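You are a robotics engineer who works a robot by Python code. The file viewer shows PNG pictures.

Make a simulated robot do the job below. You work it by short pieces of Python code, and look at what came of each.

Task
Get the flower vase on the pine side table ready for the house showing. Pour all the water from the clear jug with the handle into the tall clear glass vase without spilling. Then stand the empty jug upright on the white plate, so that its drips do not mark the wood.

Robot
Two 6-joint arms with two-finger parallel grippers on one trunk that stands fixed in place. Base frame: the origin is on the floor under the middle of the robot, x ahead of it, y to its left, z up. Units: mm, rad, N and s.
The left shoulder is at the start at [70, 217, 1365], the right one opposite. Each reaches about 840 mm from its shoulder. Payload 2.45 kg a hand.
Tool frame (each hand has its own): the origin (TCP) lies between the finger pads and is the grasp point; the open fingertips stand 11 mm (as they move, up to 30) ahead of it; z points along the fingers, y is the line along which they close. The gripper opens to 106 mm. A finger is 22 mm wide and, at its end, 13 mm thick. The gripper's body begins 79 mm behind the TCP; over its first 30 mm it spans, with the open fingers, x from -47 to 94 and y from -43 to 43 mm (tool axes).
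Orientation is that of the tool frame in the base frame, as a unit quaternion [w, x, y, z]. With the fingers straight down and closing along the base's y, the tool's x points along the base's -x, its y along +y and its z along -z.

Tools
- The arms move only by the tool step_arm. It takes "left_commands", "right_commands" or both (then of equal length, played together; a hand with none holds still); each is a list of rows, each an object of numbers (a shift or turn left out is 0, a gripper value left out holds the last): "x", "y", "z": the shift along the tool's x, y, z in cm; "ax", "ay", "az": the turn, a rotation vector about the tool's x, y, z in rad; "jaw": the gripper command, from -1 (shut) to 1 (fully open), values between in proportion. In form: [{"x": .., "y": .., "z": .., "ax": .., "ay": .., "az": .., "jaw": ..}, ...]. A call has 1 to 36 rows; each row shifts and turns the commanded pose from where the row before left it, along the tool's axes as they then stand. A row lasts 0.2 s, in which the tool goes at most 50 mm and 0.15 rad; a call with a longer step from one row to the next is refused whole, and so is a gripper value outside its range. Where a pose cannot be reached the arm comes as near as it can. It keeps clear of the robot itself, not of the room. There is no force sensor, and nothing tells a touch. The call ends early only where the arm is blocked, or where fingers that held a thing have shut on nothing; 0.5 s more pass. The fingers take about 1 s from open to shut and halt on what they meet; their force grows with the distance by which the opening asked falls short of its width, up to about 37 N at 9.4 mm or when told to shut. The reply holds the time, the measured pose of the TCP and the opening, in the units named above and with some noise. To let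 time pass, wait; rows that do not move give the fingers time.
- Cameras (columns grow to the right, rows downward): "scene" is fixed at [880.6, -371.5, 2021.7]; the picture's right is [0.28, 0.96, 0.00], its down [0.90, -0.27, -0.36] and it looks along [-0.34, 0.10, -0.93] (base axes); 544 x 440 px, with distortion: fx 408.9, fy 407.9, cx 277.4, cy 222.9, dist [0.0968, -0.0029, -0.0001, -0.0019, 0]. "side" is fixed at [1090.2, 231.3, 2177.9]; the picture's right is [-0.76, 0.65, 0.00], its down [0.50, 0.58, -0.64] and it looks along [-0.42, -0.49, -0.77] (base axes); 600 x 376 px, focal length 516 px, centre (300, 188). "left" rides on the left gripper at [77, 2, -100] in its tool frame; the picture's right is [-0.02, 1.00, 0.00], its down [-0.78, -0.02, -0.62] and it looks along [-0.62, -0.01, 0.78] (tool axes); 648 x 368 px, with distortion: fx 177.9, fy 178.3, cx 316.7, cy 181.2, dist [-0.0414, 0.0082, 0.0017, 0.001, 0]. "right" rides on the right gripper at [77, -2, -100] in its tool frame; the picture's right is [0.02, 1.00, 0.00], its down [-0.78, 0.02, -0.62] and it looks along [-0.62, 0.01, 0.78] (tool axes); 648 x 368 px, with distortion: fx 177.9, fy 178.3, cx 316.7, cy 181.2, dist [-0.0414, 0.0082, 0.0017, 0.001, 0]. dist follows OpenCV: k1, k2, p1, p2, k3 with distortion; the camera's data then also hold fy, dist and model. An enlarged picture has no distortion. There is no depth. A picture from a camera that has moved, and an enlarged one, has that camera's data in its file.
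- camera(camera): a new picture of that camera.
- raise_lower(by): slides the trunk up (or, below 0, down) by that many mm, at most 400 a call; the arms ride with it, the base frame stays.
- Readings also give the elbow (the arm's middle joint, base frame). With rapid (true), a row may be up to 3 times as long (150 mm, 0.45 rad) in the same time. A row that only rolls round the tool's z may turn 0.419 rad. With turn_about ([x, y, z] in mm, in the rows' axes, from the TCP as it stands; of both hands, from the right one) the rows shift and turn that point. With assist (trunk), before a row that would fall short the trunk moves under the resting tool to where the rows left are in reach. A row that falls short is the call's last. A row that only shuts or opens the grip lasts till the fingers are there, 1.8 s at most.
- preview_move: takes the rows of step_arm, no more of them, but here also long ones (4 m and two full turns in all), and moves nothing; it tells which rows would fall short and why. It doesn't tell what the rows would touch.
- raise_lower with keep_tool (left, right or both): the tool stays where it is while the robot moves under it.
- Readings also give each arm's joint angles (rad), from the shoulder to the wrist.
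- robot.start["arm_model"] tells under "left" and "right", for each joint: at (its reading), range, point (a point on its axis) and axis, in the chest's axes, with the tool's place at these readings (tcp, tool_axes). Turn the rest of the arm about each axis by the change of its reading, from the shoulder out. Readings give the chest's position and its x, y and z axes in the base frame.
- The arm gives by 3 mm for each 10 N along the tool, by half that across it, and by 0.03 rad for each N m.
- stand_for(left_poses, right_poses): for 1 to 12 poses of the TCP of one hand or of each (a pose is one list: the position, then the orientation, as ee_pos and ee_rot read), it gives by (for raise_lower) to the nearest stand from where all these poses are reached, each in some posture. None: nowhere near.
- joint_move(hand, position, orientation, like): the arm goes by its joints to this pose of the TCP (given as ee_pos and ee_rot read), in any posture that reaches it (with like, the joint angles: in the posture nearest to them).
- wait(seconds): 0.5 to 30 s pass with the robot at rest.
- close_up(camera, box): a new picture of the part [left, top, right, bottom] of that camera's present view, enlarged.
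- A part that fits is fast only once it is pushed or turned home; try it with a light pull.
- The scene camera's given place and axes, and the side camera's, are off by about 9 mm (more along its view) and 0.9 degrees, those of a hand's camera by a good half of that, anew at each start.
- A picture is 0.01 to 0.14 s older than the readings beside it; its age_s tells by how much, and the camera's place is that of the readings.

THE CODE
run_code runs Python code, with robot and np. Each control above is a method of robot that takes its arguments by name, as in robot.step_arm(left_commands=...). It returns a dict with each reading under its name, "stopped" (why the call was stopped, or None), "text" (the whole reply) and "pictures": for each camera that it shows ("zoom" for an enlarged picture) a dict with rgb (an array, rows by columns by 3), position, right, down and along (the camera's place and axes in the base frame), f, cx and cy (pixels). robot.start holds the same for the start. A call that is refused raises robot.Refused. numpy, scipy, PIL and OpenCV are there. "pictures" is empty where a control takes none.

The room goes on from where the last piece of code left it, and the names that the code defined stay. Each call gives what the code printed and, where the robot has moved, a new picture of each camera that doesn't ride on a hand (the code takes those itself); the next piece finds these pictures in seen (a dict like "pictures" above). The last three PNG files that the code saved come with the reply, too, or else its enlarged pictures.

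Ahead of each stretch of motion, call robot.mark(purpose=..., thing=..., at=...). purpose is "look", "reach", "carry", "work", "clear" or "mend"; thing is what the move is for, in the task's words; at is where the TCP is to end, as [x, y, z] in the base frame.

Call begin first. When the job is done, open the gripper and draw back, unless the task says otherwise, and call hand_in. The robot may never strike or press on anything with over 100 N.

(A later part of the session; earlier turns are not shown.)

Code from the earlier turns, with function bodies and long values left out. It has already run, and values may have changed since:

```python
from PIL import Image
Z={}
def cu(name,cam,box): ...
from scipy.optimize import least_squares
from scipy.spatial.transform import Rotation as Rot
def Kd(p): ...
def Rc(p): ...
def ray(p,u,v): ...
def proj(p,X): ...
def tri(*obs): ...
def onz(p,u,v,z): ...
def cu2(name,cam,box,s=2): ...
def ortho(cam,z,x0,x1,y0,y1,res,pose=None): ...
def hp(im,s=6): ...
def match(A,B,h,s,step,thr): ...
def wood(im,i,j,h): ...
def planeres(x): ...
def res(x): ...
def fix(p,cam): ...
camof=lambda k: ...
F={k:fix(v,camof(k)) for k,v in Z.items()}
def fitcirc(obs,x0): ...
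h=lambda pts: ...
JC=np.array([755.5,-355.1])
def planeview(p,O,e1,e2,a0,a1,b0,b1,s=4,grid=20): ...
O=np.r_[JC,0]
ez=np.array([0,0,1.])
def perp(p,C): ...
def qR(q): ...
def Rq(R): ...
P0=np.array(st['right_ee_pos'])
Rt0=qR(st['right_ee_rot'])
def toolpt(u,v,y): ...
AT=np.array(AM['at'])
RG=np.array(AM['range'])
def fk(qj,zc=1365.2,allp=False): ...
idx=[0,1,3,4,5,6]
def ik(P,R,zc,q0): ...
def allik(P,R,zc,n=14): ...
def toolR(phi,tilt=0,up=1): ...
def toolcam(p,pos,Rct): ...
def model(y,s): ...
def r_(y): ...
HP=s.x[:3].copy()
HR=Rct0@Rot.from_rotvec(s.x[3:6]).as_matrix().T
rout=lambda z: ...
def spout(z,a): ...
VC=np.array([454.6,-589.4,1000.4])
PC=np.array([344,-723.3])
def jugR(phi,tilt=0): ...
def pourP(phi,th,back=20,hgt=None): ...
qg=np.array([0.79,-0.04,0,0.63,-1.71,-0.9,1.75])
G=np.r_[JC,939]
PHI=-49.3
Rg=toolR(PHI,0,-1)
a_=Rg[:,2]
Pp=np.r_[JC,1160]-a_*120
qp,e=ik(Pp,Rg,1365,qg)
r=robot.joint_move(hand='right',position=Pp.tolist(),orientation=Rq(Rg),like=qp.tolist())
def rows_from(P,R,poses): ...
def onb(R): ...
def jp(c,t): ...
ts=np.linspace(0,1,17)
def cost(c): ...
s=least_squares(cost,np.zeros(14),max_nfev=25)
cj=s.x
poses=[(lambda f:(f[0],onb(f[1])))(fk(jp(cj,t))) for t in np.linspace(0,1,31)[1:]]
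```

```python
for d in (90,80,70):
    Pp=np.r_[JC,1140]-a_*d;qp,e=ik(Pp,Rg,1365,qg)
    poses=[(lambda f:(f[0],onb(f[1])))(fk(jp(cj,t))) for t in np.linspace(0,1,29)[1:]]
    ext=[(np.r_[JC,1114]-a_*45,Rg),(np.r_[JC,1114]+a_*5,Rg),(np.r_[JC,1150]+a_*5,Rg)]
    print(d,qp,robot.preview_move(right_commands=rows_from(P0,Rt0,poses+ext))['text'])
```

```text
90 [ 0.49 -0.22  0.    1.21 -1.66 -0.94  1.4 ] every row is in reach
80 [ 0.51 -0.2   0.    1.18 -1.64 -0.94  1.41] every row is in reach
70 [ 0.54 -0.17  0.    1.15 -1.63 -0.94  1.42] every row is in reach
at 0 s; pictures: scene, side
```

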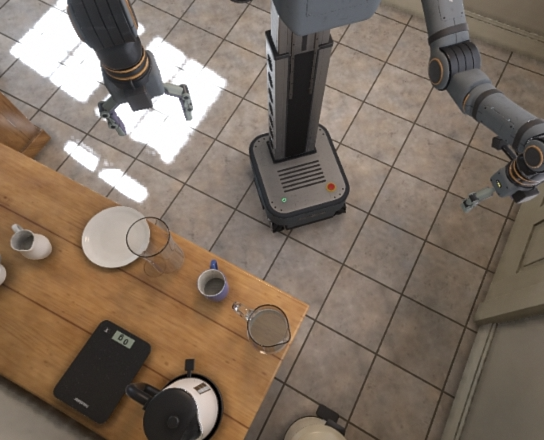

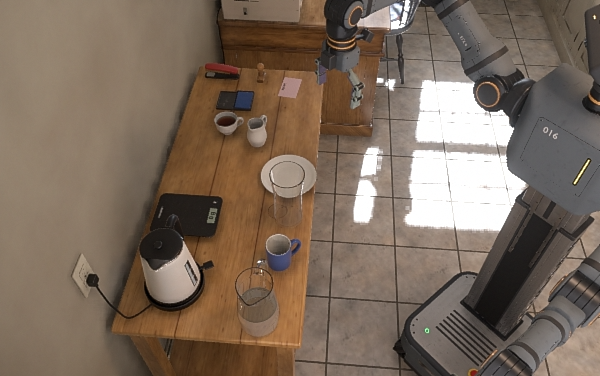

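```python
Pp=np.r_[JC,1130]-a_*85;qp,e=ik(Pp,Rg,1365,qg)
def ease(n,k=0.6):
    t=np.linspace(0,1,n+1)[1:];return t-k*np.sin(2*np.pi*t)/(2*np.pi)
poses=[(lambda f:(f[0],onb(f[1])))(fk(jp(cj,t))) for t in ease(26,0.4)]
off=P0-fk(AT)[0]
poses=[(p+off*(1-t),R) for (p,R),t in zip(poses,ease(26,0.4))]
rows=rows_from(P0,Rt0,poses)
print(max(np.linalg.norm([w['ax'],w['ay'],w['az']]) for w in rows),min(p[2] for p,R in poses))
pv=robot.preview_move(right_commands=rows)['text'];print(pv)
if pv.startswith('every'):
    robot.mark(purpose='reach',thing='clear jug with the handle',at=[float(v) for v in np.r_[JC,939]])
    last=robot.step_arm(right_commands=rows);print(last['text'],Pp,Rq(Rg))
```

```text
0.12305094169407667 1130.1999999462005
right hand would fall short: row 15, 16, 17, 18, 19, 20, 21, 22, 23, 24, 25, 26 (row 15: joint 2 at its end (1 is at the shoulder); short by 14.0 mm and 0.07 rad; another posture of the arm reaches the last pose; with assist the robot looks for a place from which the rows are in reach)
at 0 s; pictures: scene, side
```

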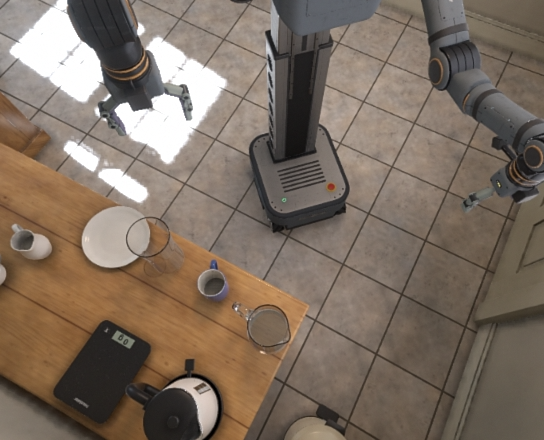

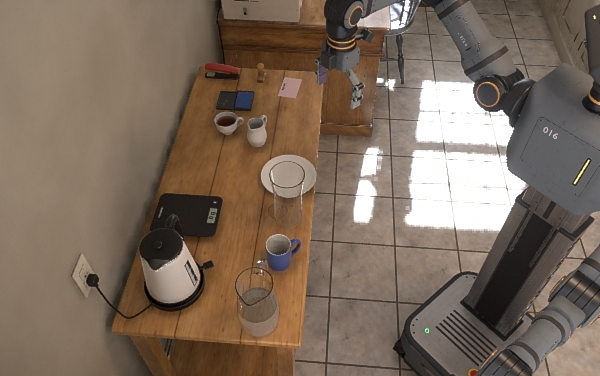

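```python
Pp=np.r_[JC,1160]-a_*85;qp,e=ik(Pp,Rg,1365,qg)
robot.mark(purpose='reach',thing='clear jug with the handle',at=[float(v) for v in np.r_[JC,939]])
try:
    last=robot.joint_move(hand='right',position=Pp.tolist(),orientation=Rq(Rg),like=qp.tolist());print(last['text'])
except robot.Refused as ex:
    print('refused',ex)
    qm=jp(cj,0.62);Pm,Rm=fk(qm)
    last=robot.joint_move(hand='right',position=Pm.tolist(),orientation=Rq(onb(Rm)),like=qm.tolist());print(last['text'],Pm,qm)
```

```text
refused it found no way there; nothing moved
Traceback (most recent call last):
  File "code18", line 9, in <module>
    last=robot.joint_move(hand='right',position=Pm.tolist(),orientation=Rq(onb(Rm)),like=qm.tolist());print(last['text'],Pm,qm)
Refused: it found no way there; nothing moved
at 0 s; pictures: scene, side
```

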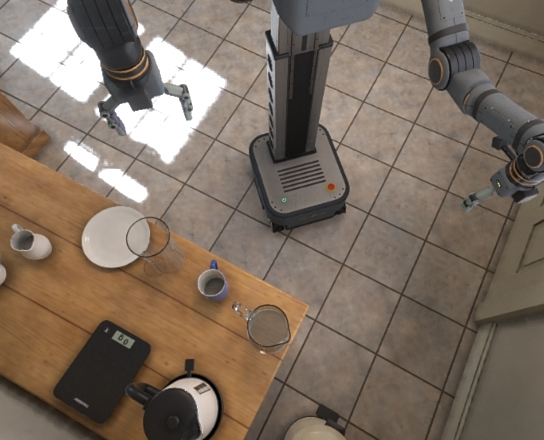

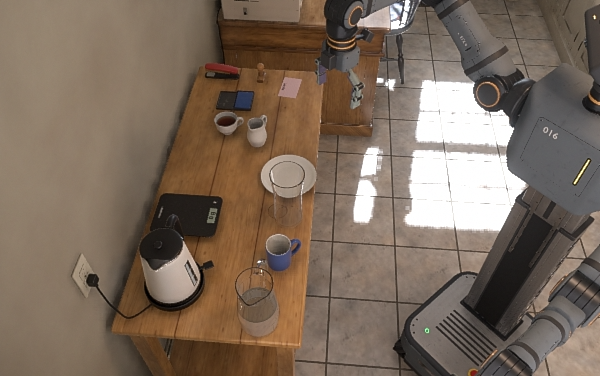

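```python
for tm in (0.38,0.42,0.46,0.5,0.55,0.62):
    qm=jp(cj,tm);P=np.array([fk(AT+(qm-AT)*t)[0] for t in np.linspace(0,1,21)])
    dev=np.linalg.norm(P-np.linspace(P[0],P[-1],21),axis=1).max()
    print(tm,qm,P[-1],round(dev),round(P[-1,2]-P[:,2].min()))
```

```text
0.38 [ 0.37  1.36  0.    1.97  1.13 -1.34  0.55] [ 547.67 -436.08 1288.04] 50 6
0.42 [ 0.38  1.2   0.    1.97  0.95 -1.34  0.56] [ 569.74 -428.52 1281.05] 62 11
0.46 [ 0.4   1.05  0.    1.97  0.76 -1.34  0.56] [ 590.65 -420.84 1274.24] 74 17
0.5 [ 0.42  0.88  0.    1.96  0.57 -1.34  0.57] [ 609.43 -413.34 1266.82] 87 23
0.55 [ 0.44  0.68  0.    1.94  0.32 -1.34  0.58] [ 628.81 -404.2  1255.58] 103 30
0.62 [ 0.46  0.42  0.    1.88 -0.03 -1.33  0.62] [ 647.25 -390.94 1235.58] 125 35
at 0 s; pictures: none, as the robot has not moved
```

```python
for tm in (0.5,0.46,0.42,0.38):
    qm=jp(cj,tm);Pm,Rm=fk(qm)
    try:
        last=robot.joint_move(hand='right',position=Pm.tolist(),orientation=Rq(onb(Rm)),like=qm.tolist());print(tm,last['text'],Pm,qm);break
    except robot.Refused as ex: print(tm,ex)
```

```text
0.5 time: 2.5
left_ee_pos: [640.1, 214.8, 1116.9]
left_ee_rot: [0.0, 0.0, 1.0, 0.001]
left_opening: 105.8
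left_joint angles: [0.979, 0.0, 0.0, 1.04, -0.002, -2.019, 0.0]
left_elbow: [333.1, 215.0, 1220.2]
right_ee_pos: [611.2, -414.4, 1265.8]
right_ee_rot: [0.474, 0.138, 0.869, -0.034]
right_opening: 105.8
right_joint angles: [-0.295, 2.248, 0.0, 1.97, 0.791, -0.499, 1.714]
right_elbow: [149.3, -451.4, 1539.3]
trunk travel left (down, up): [-837.0, 103.0]
chest position: [4.9, -1.5, 1365.2]
chest axes: [[1.0, 0.0, -0.0034], [0.0, 1.0, 0.0011], [0.0034, -0.0011, 1.0]] [ 609.43 -413.34 1266.82] [ 0.42  0.88  0.    1.96  0.57 -1.34  0.57]
at 2 s; pictures: scene, side
```

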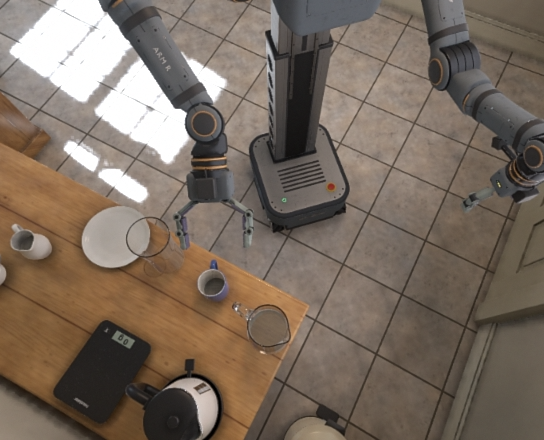

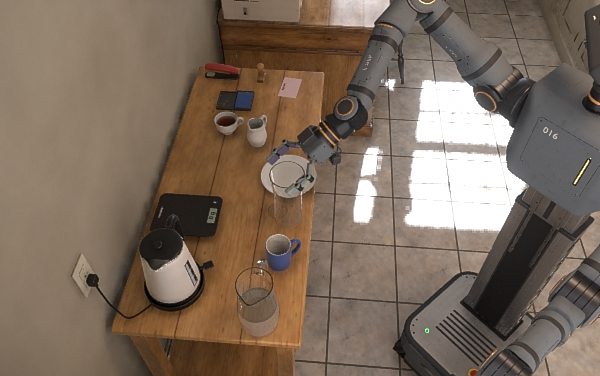

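```python
def cur(): return np.array(last['right_ee_pos']),qR(last['right_ee_rot'])
qs=np.array(last['right_joint angles']);P1,R1=cur()
print(fk(qs)[0]-P1,Rot.from_matrix(onb(fk(qs)[1]).T@R1).as_rotvec())
Pp=np.r_[JC,1130]-a_*85;qp,e=ik(Pp,Rg,1365,qg)
def jp(c,t):
    c=c.reshape(2,7);qj=qs+(qp-qs)*t+c[0]*np.sin(np.pi*t)+c[1]*np.sin(2*np.pi*t);qj[2]=0;return qj
s=least_squares(cost,np.zeros(14),max_nfev=25);cj=s.x
for t in np.linspace(0,1,11):
    P,R,pts=fk(jp(cj,t),1365,True);print(round(t,1),jp(cj,t),P,R[:,2],pts[3])
def mk(n,push):
    out=[]
    for t in ease(n,0.3):
        qj=jp(cj,t);P,R,pts=fk(qj,1365.2,True)
        d=pts[3]-pts[5];d/=np.linalg.norm(d)
        out.append((P+d*push*np.exp(-((qj[1]-1.57)/0.35)**2),onb(R)))
    return out
for push in(-2,0,2,4,7):
    for n in(22,26,30):
        print(push,n,robot.preview_move(right_commands=rows_from(P1,R1,mk(n,push)))['text'][:160])
```

```text
[-3.89  1.18  2.66] [ 0.  0. -0.]
0.0 [-0.29  2.25  0.    1.97  0.79 -0.5   1.71] [ 607.31 -413.22 1268.26] [ 0.82 -0.19 -0.55] [ 152.87 -448.69 1535.27]
0.1 [-0.22  1.89  0.    1.97  0.6  -0.45  1.59] [ 607.91 -420.97 1254.33] [ 0.89 -0.06 -0.45] [ 119.86 -499.43 1449.67]
0.2 [-0.14  1.52  0.    1.96  0.39 -0.43  1.46] [ 611.72 -419.4  1242.74] [ 0.95 -0.   -0.3 ] [  97.65 -514.06 1347.64]
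0.3 [-0.05  1.16  0.    1.95  0.13 -0.44  1.35] [ 620.52 -412.71 1236.2 ] [ 0.99 -0.03 -0.13] [  93.48 -489.25 1244.38]
0.4 [ 0.05  0.8   0.    1.93 -0.16 -0.51  1.26] [ 633.48 -403.54 1234.17] [ 0.99 -0.16  0.  ] [ 110.01 -429.76 1159.31]
0.5 [ 0.16  0.47  0.    1.88 -0.48 -0.6   1.19] [ 646.82 -391.89 1232.78] [ 0.94 -0.34  0.06] [ 140.69 -351.01 1107.66]
0.6 [ 0.26  0.19  0.    1.81 -0.79 -0.71  1.17] [ 657.64 -374.94 1227.49] [ 0.86 -0.51  0.05] [ 173.23 -273.73 1090.52]
0.7 [ 0.34 -0.01  0.    1.7  -1.08 -0.81  1.18] [ 666.88 -351.94 1216.29] [ 0.77 -0.63  0.  ] [ 198.68 -214.04 1095.39]
0.8 [ 0.41 -0.13  0.    1.55 -1.31 -0.88  1.24] [ 677.32 -327.33 1197.34] [ 0.7  -0.71 -0.03] [ 215.73 -177.75 1107.1 ]
0.9 [ 0.46 -0.19  0.    1.37 -1.51 -0.92  1.33] [ 689.38 -306.76 1167.89] [ 0.66 -0.75 -0.02] [ 227.28 -161.62 1116.99]
1.0 [ 0.5  -0.2   0.    1.17 -1.67 -0.94  1.44] [ 700.07 -290.66 1130.  ] [ 0.65 -0.76 -0.  ] [ 236.39 -156.9  1124.1 ]
-2 22 right hand would fall short: row 9, 10, 11, 12, 13, 14, 15, 16, 17, 18, 19, 20, 21, 22 (row 9: joint 6 at its end (1 is at the shoulder); short by 3.0 mm and 0.
-2 26 every row is in reach
-2 30 every row is in reach
0 22 every row is in reach
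0 26 every row is in reach
0 30 every row is in reach
2 22 right hand would fall short: row 5 (row 5: the arm can't take that pose from this posture; short by 4.0 mm and 0.07 rad; another posture of the arm reaches the 
2 26 every row is in reach
2 30 every row is in reach
4 22 right hand would fall short: row 5 (row 5: the arm can't take that pose from this posture; short by 4.0 mm and 0.07 rad; another posture of the arm reaches the 
4 26 right hand would fall short: row 6 (row 6: the arm can't take that pose from this posture; short by 4.0 mm and 0.052 rad; another posture of the arm reaches the
4 30 right hand would fall short: row 7 (row 7: the arm can't take that pose from this posture; short by 3.0 mm and 0.052 rad; another posture of the arm reaches the
7 22 right hand would fall short: row 5 (row 5: the arm can't take that pose from this posture; short by 4.0 mm and 0.07 rad; another posture of the arm reaches the 
7 26 right hand would fall short: row 5, 6, 26 (row 5: the arm can't take that pose from this posture; short by 4.0 mm and 0.052 rad; another posture of the arm reac
7 30 right hand would fall short: row 6, 7 (row 6: the arm can't take that pose from this posture; short by 3.0 mm and 0.052 rad; another posture of the arm reaches
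at 2 s; pictures: scene, side
```

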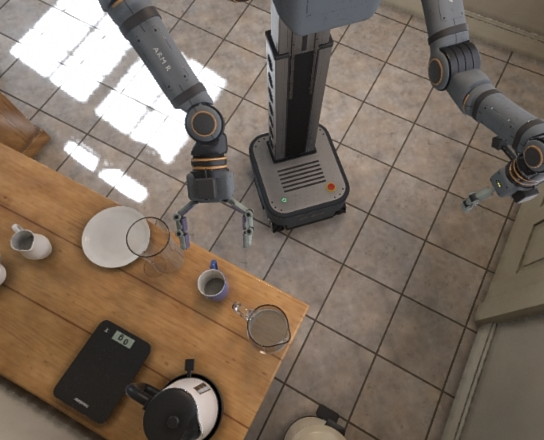

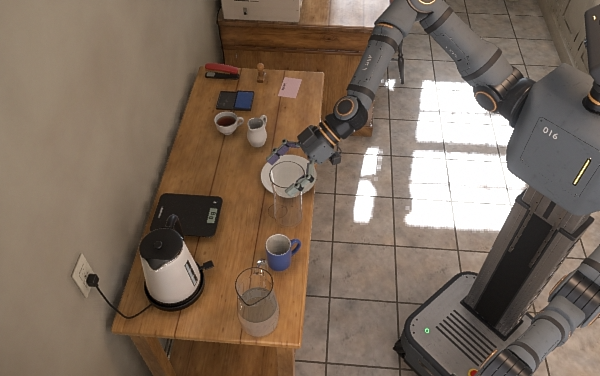

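```python
last=robot.step_arm(right_commands=rows_from(P1,R1,mk(28,0.5)));print(last['text'],last['stopped'],Pp,Rq(Rg))
```

```text
time: 8.7
left_ee_pos: [641.2, 216.8, 1118.0]
left_ee_rot: [0.0, 0.0, 1.0, 0.001]
left_opening: 105.8
left_joint angles: [0.977, 0.0, 0.0, 1.045, -0.002, -2.021, 0.0]
left_elbow: [333.1, 215.0, 1220.2]
right_ee_pos: [698.4, -288.8, 1128.9]
right_ee_rot: [0.639, 0.295, 0.646, -0.297]
right_opening: 105.8
right_joint angles: [0.478, -0.213, 0.0, 1.216, -1.658, -0.942, 1.401]
right_elbow: [229.7, -154.0, 1119.5]
right joints allow a turn about the tool's z of: [1.571, -4.363]
trunk travel left (down, up): [-837.0, 103.0]
chest position: [5.4, -0.0, 1364.7]
chest axes: [[1.0, 0.0, -0.0039], [0.0, 1.0, -0.0002], [0.0039, 0.0002, 1.0]] None [ 700.07 -290.66 1130.  ] [0.6426699004602582, 0.2949159185978301, 0.6426699004602582, -0.2949159185978301]
at 9 s; pictures: scene, side
```

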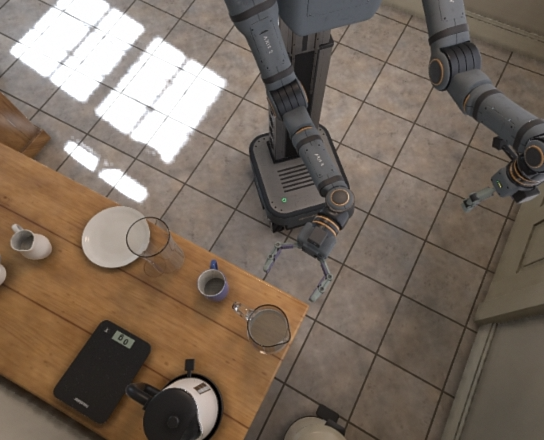

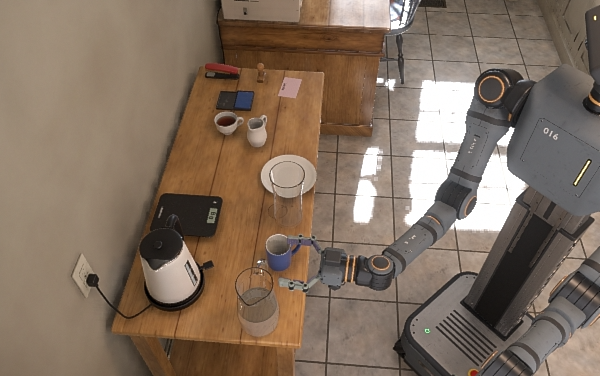

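```python
P1,R1=cur();dz=np.array([0,0,1365-1415.])
pl_=[(np.r_[JC,1124],Rg),(np.r_[JC,1150],Rg),(np.array([470,-540,1200])+dz,toolR(-66,0,-1)),(pourP(-70,30,50,110)+dz,toolR(-70,30,-1))]+[(pourP(-70,th)+dz,toolR(-70,th,-1)) for th in(45,60,90,115,60)]+[(np.r_[PC,1060]+dz,toolR(-60,0,-1)),(np.r_[PC,943]+dz,toolR(-58,0,-1)),(np.r_[PC,943]+dz-90*toolR(-58)[:,2],toolR(-58,0,-1))]
print(robot.preview_move(right_commands=rows_from(P1,R1,pl_))['text'])
last=robot.raise_lower(by=-187);print(last['text'])
r=robot.camera(camera='right');H1=r['pictures']['right'];Image.fromarray(H1['rgb'][::-1,::-1]).resize((1296,736),Image.LANCZOS).save('a.png')
Image.fromarray(H1['rgb']).resize((1296,736),Image.LANCZOS).save('a.png')
```

```text
every row is in reach
time: 11.3
left_ee_pos: [641.0, 217.6, 931.4]
left_ee_rot: [0.0, 0.0, 1.0, 0.0]
left_opening: 105.8
left_joint angles: [0.979, -0.002, 0.0, 1.045, -0.002, -2.021, 0.0]
left_elbow: [336.4, 214.5, 1036.7]
right_ee_pos: [698.5, -288.4, 943.0]
right_ee_rot: [0.64, 0.29, 0.646, -0.298]
right_opening: 105.8
right_joint angles: [0.482, -0.211, 0.0, 1.211, -1.663, -0.941, 1.398]
right_elbow: [229.8, -153.0, 932.3]
trunk travel left (down, up): [-650.0, 290.0]
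chest position: [5.5, 1.1, 1176.9]
chest axes: [[1.0, 0.0, -0.0042], [0.0, 1.0, -0.0002], [0.0042, 0.0002, 1.0]]
at 11 s; pictures: scene, side, a.png
```

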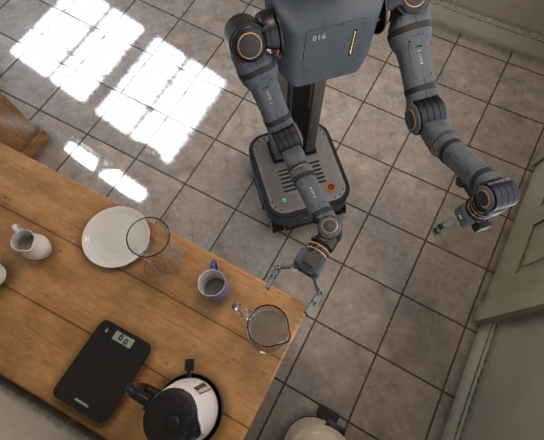

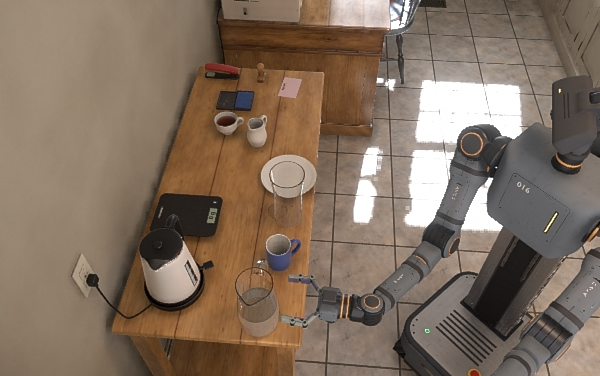

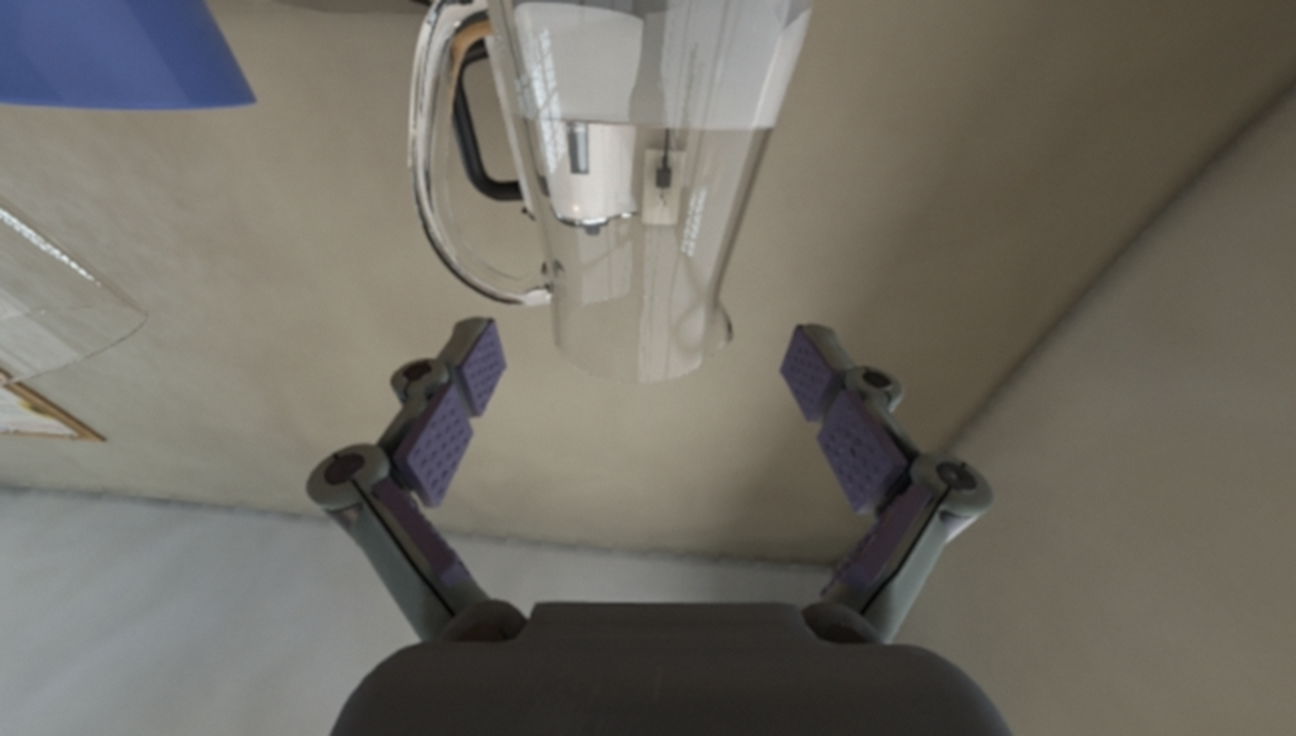

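```python
def hc(p,pos=None,Rct=None):
    P,R=cur();pos=HP if pos is None else pos;Rct=HR if Rct is None else Rct
    return toolcam(p,P+R@pos,Rct@R.T)
cu2('r_n1','right',[195,60,385,200]);P1,R1=cur()
print(R1.T@(np.r_[JC,943]-P1),np.degrees(Rot.from_matrix(R1.T@Rg).as_rotvec()))
sd=jugR(PHI)[:,0]
Image.fromarray(planeview(hc(Z['r_n1']),O,sd,ez,-120,80,890,1010,7,10)).save('a.png')
Image.fromarray(planeview(fix(Z['r_n1'],'right'),O,sd,ez,-120,80,890,1010,7,10)).save('b.png')
cu2('sc_n1','scene',[235,258,330,355])
```

```text
r_n1 (372, 648, 3) 456.7 396.7 323.2
[-0.26 -0.52 87.74] [ 0.16 -0.17  0.79]
sc_n1 (442, 544, 3) 1881.4 248.4 -161.8
at 11 s; pictures: a.png, b.png, sc_n1.png
```

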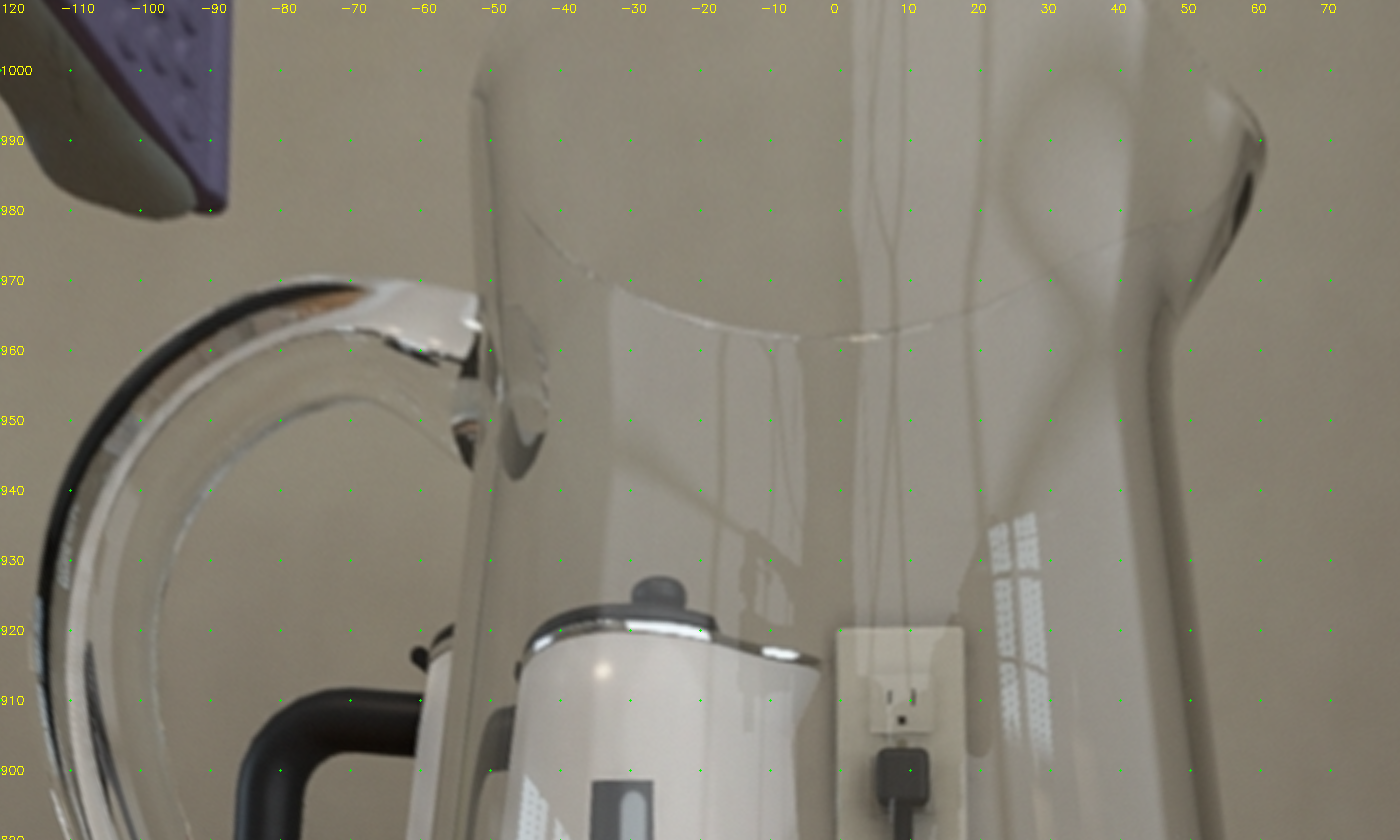

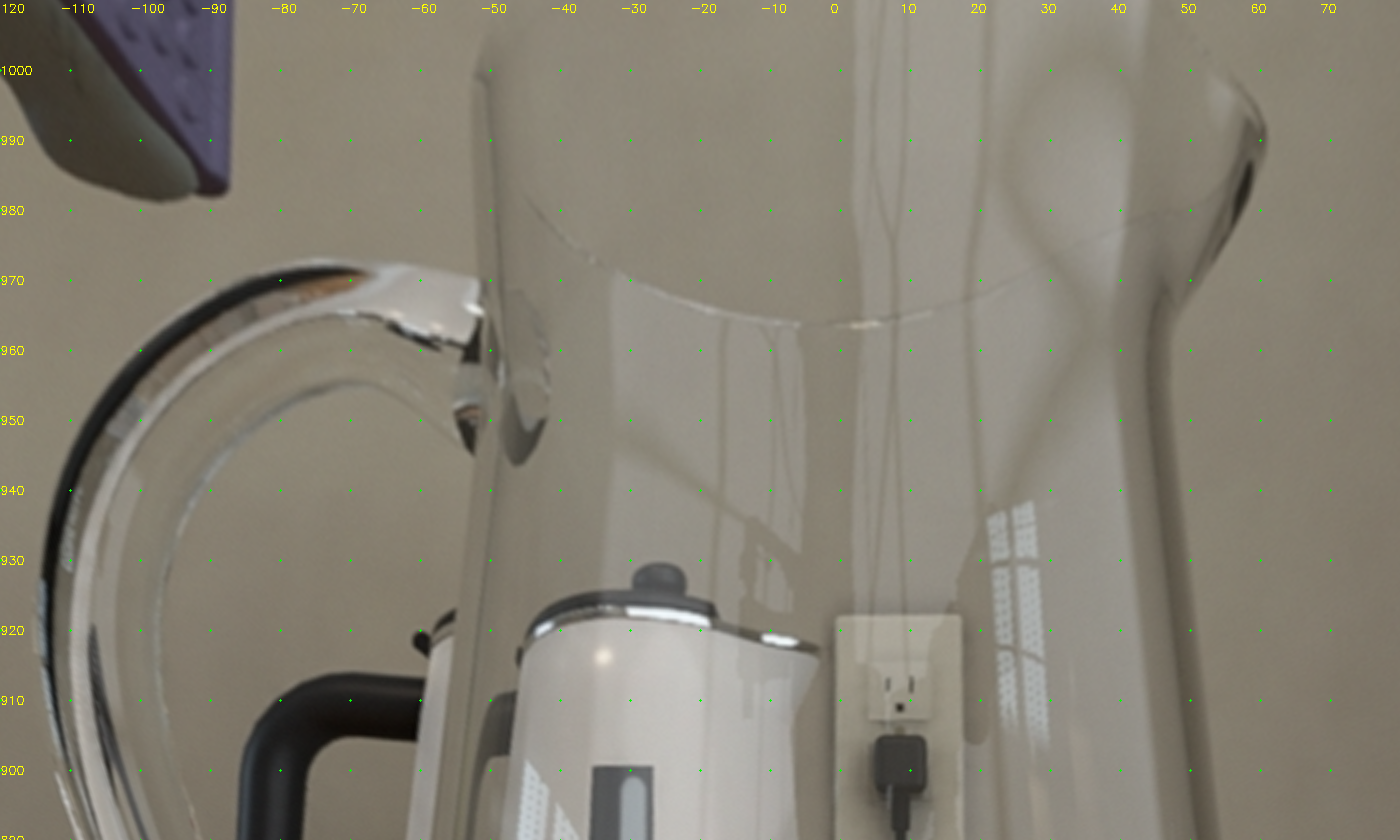

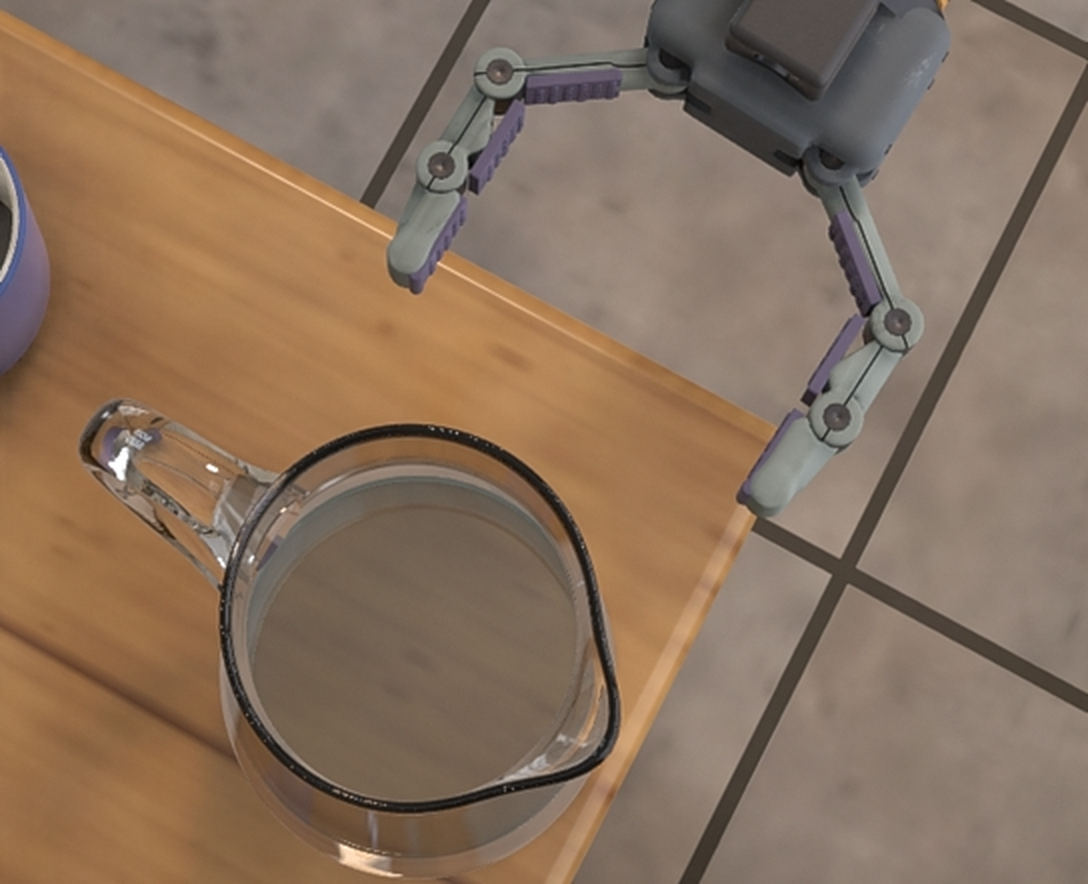

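```python
p=fix(Z['sc_n1'],'scene')
def js(X): return np.array([(X[:2]-JC)@sd[:2],(X[:2]-JC)@a_[:2],X[2]])
for uv in h([(499,70),(441,165),(898,321),(837,417)]): print(js(onz(p,*uv,955.5)))
for uv in h([(421,291),(738,494)]): print('tip',js(onz(p,*uv,944)))
print('tcp',js(P1))
print(fitcirc([(p,h([(225,625),(420,429),(283,480),(545,495),(290,765),(400,806)])),(F['si_jug2'],h([(234,530),(530,268),(793,495),(320,342),(720,335),(745,645)]))],[750,-358,990,48]))
from scipy.spatial.transform import Slerp
def line(Pa,Ra,Pb,Rb,n,k=0.8):
    sl=Slerp([0,1],Rot.from_matrix([Ra,Rb]))
    return [(Pa+(Pb-Pa)*t,sl(min(t,1)).as_matrix()) for t in ease(n,k)]
T=np.r_[JC,936.5]-a_*35-sd*1.3
last=robot.step_arm(right_commands=rows_from(P1,R1,line(P1,R1,T,Rg,6)));print(last['text'],T)
P1,R1=cur();print(js(P1),np.degrees(Rot.from_matrix(R1.T@Rg).as_rotvec()))
cu2('r_n2','right',[215,85,425,205])
Image.fromarray(planeview(hc(Z['r_n2']),O,sd,ez,-100,100,890,1010,7,10)).save('a.png')
cu2('sc_n2','scene',[228,280,320,355])
```

```text
[ -65.73 -144.27  955.5 ]
[ -64.47 -111.91  955.5 ]
[  67.74 -144.62  955.5 ]
[  67.24 -112.29  955.5 ]
tip [-50.76 -80.42 944.  ]
tip [ 54.98 -81.03 944.  ]
tcp [  0.28 -87.74 943.  ]
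(array([ 754.92, -356.24,  988.52,   48.72]), np.float64(0.559829717672848))
time: 13.7
left_ee_pos: [642.5, 216.8, 930.1]
left_ee_rot: [0.0, 0.0, 1.0, 0.001]
left_opening: 105.8
left_joint angles: [0.981, 0.0, 0.0, 1.04, -0.002, -2.019, 0.0]
left_elbow: [331.8, 217.7, 1033.9]
right_ee_pos: [730.3, -329.9, 937.9]
right_ee_rot: [0.642, 0.296, 0.643, -0.295]
right_opening: 105.8
right_joint angles: [0.606, -0.103, 0.0, 1.021, -1.609, -0.916, 1.501]
right_elbow: [262.9, -182.9, 949.1]
right joints allow a turn about the tool's z of: [1.396, -4.538]
trunk travel left (down, up): [-650.0, 290.0]
chest position: [5.3, 0.9, 1176.9]
chest axes: [[1.0, 0.0, -0.004], [0.0, 1.0, 0.0], [0.004, 0.0, 1.0]] [ 731.69 -329.41  936.5 ]
[ -2.67 -35.54 937.9 ] [-0.1  -0.11 -0.04]
r_n2 (372, 648, 3) 534.7 314.3 298.5
sc_n2 (442, 544, 3) 2425.8 291.7 -337.4
at 14 s; pictures: scene, side, r_n2.png, a.png, sc_n2.png
```

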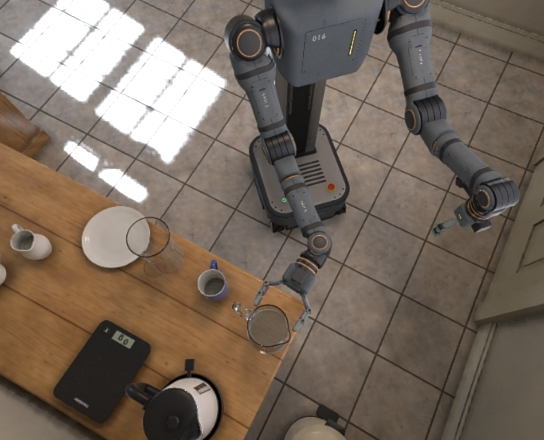

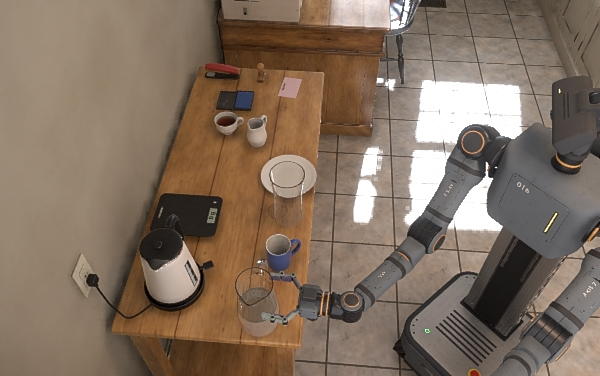

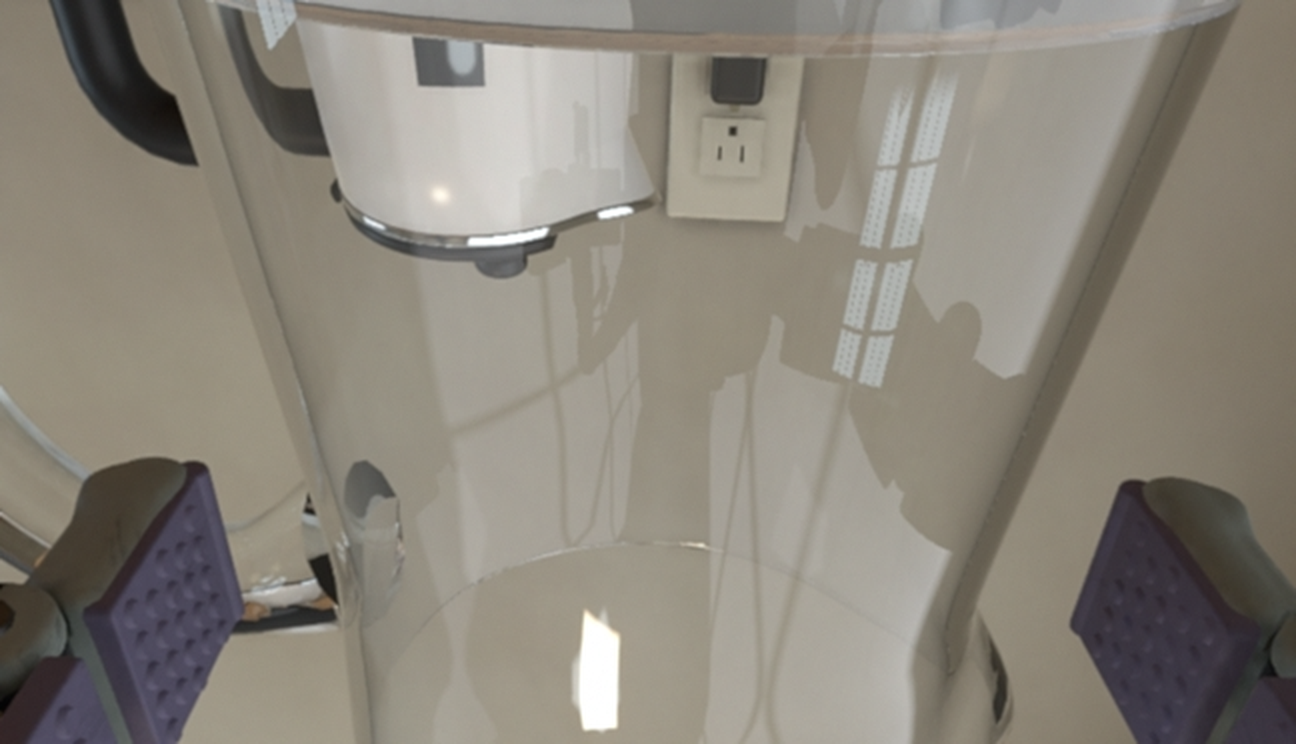

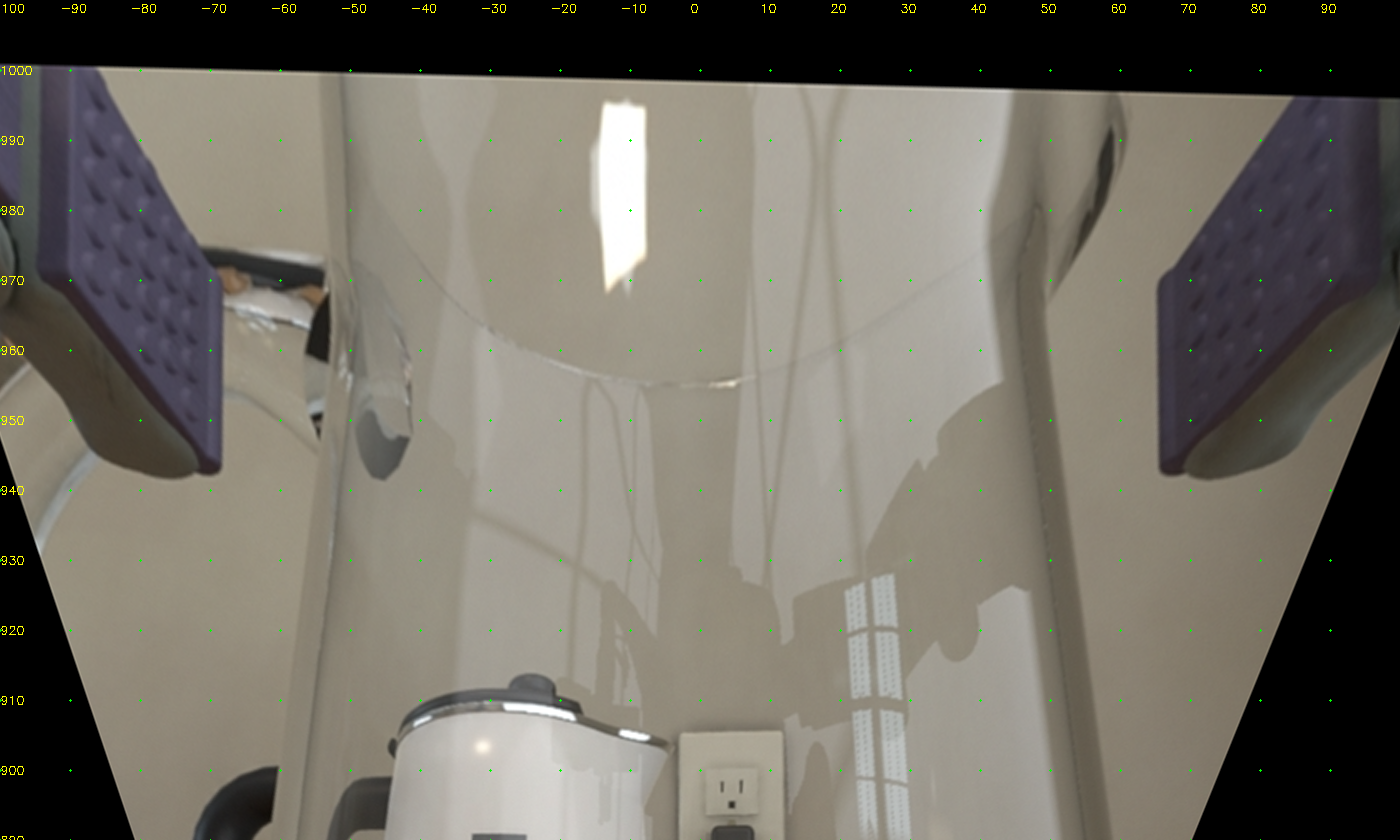

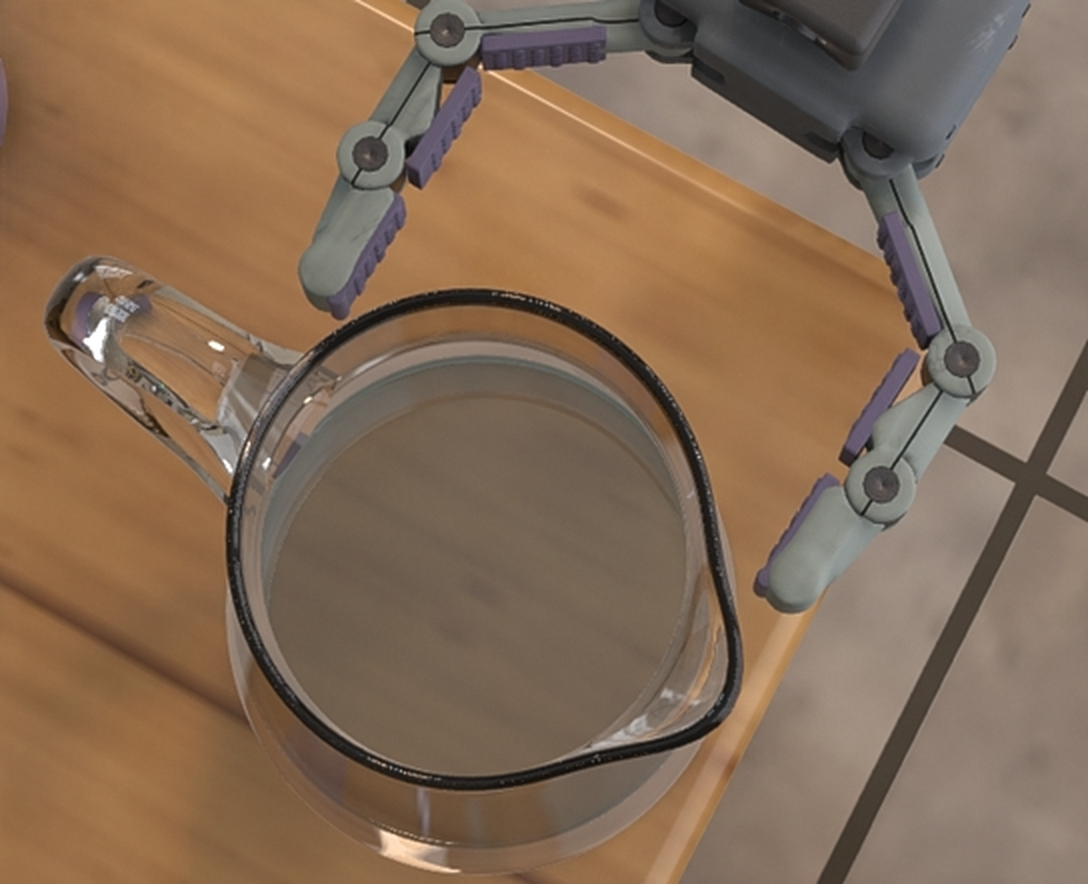

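```python
rows=[{'z':float(d)} for d in np.diff(np.r_[0,ease(8,0.8)])*4.0]
last=robot.step_arm(right_commands=rows);print(last['stopped'],last['right_opening'])
P1,R1=cur();print(js(P1),np.degrees(Rot.from_matrix(R1.T@Rg).as_rotvec()))
cu2('r_n3','right',[205,105,435,235])
cu2('sc_n3','scene',[228,280,320,355])
cu2('si_n3','side',[225,255,335,345]);
```

```text
None 105.8
[ -2.99   4.55 936.5 ] [-0.17 -0.14 -0.11]
r_n3 (372, 648, 3) 489.0 315.1 218.4
sc_n3 (442, 544, 3) 2425.8 291.7 -337.4
si_n3 (376, 600, 3) 2157.9 383.6 -279.9
at 16 s; pictures: scene, side, r_n3.png, sc_n3.png, si_n3.png
```

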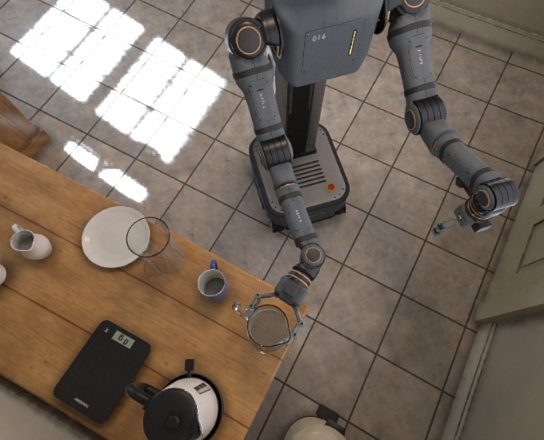

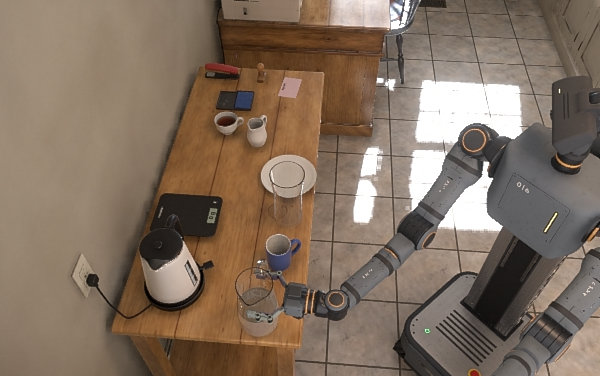

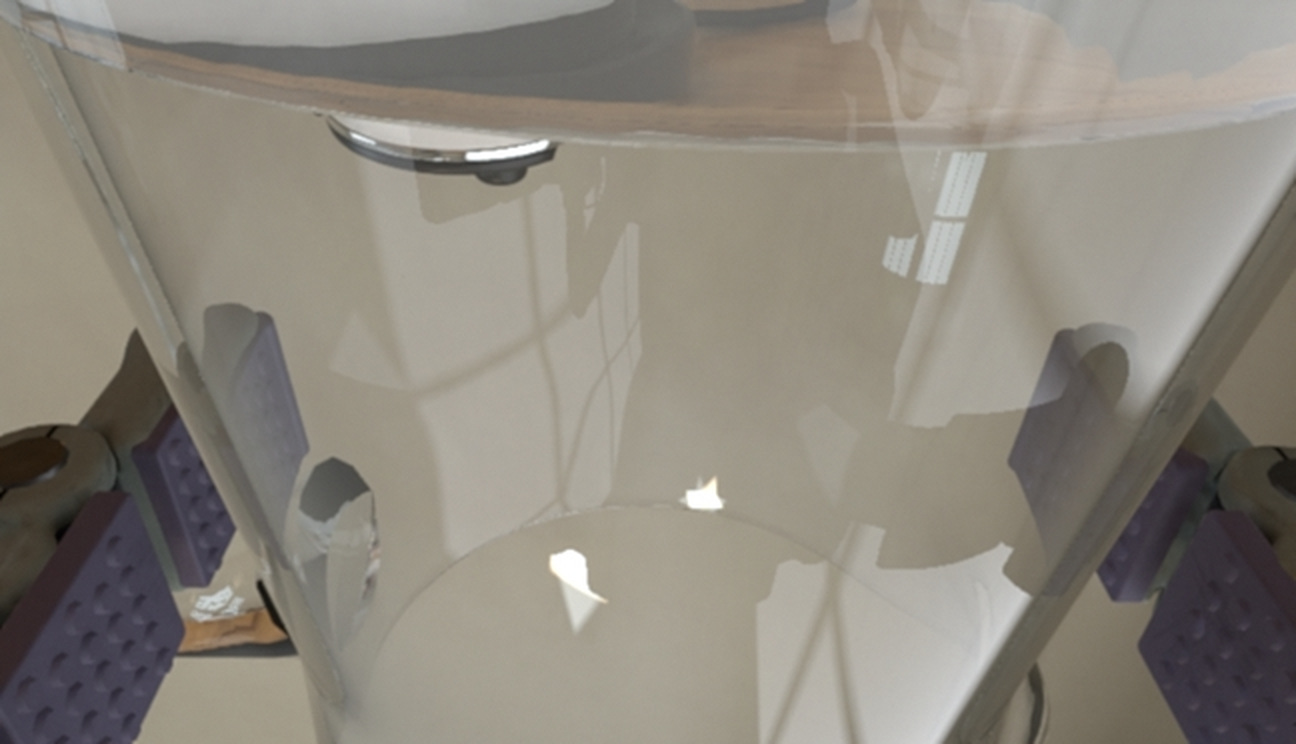

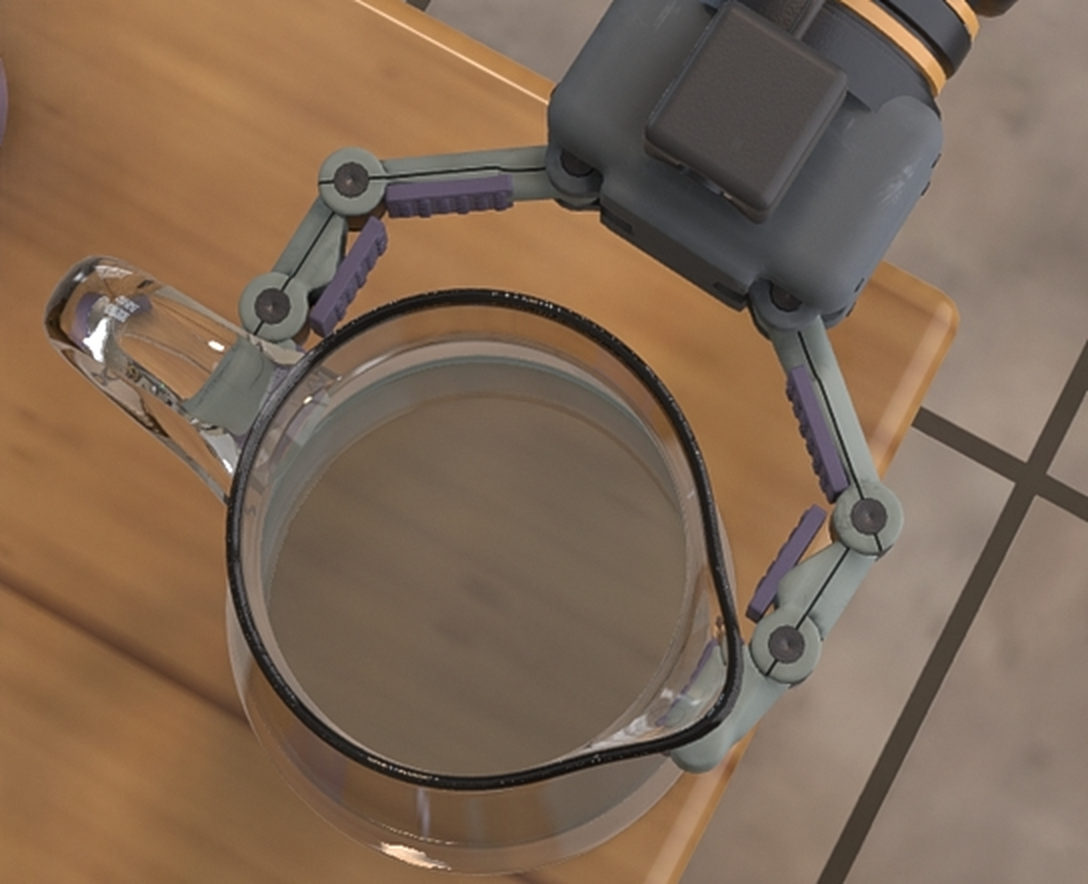

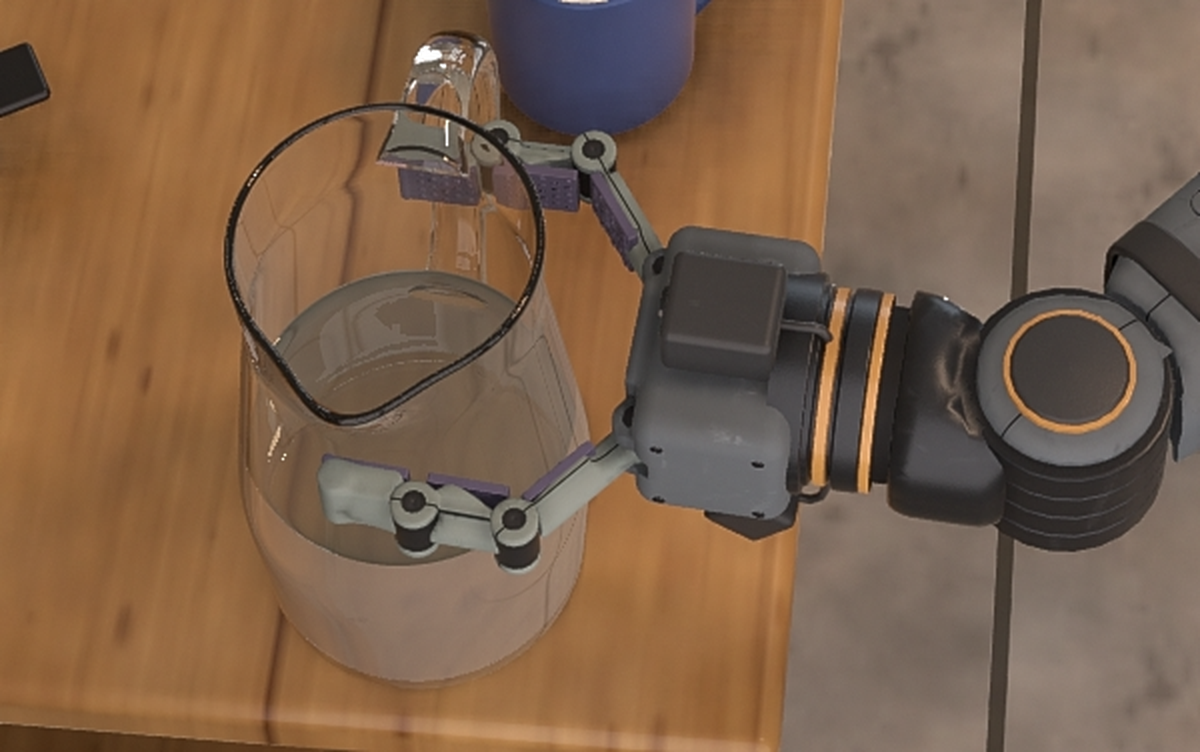

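```python
last=robot.step_arm(right_commands=[{'jaw':0.8},{'jaw':-1}]);print(last['stopped'],last['right_opening'],last['time'])
P1,R1=cur();print(js(P1),np.degrees(Rot.from_matrix(R1.T@Rg).as_rotvec()))
PG,RG_=P1.copy(),R1.copy()
cu2('r_n4','right',[205,105,435,235])
cu2('sc_n4','scene',[228,280,320,355])
cu2('si_n4','side',[225,255,335,345]);
```

```text
None 101.4 17.0
[ -3.11   3.92 936.5 ] [-0.02 -0.29 -0.05]
r_n4 (372, 648, 3) 489.0 315.1 218.4
sc_n4 (442, 544, 3) 2425.8 291.7 -337.4
si_n4 (376, 600, 3) 2157.9 383.6 -279.9
at 17 s; pictures: scene, side, r_n4.png, sc_n4.png, si_n4.png
```

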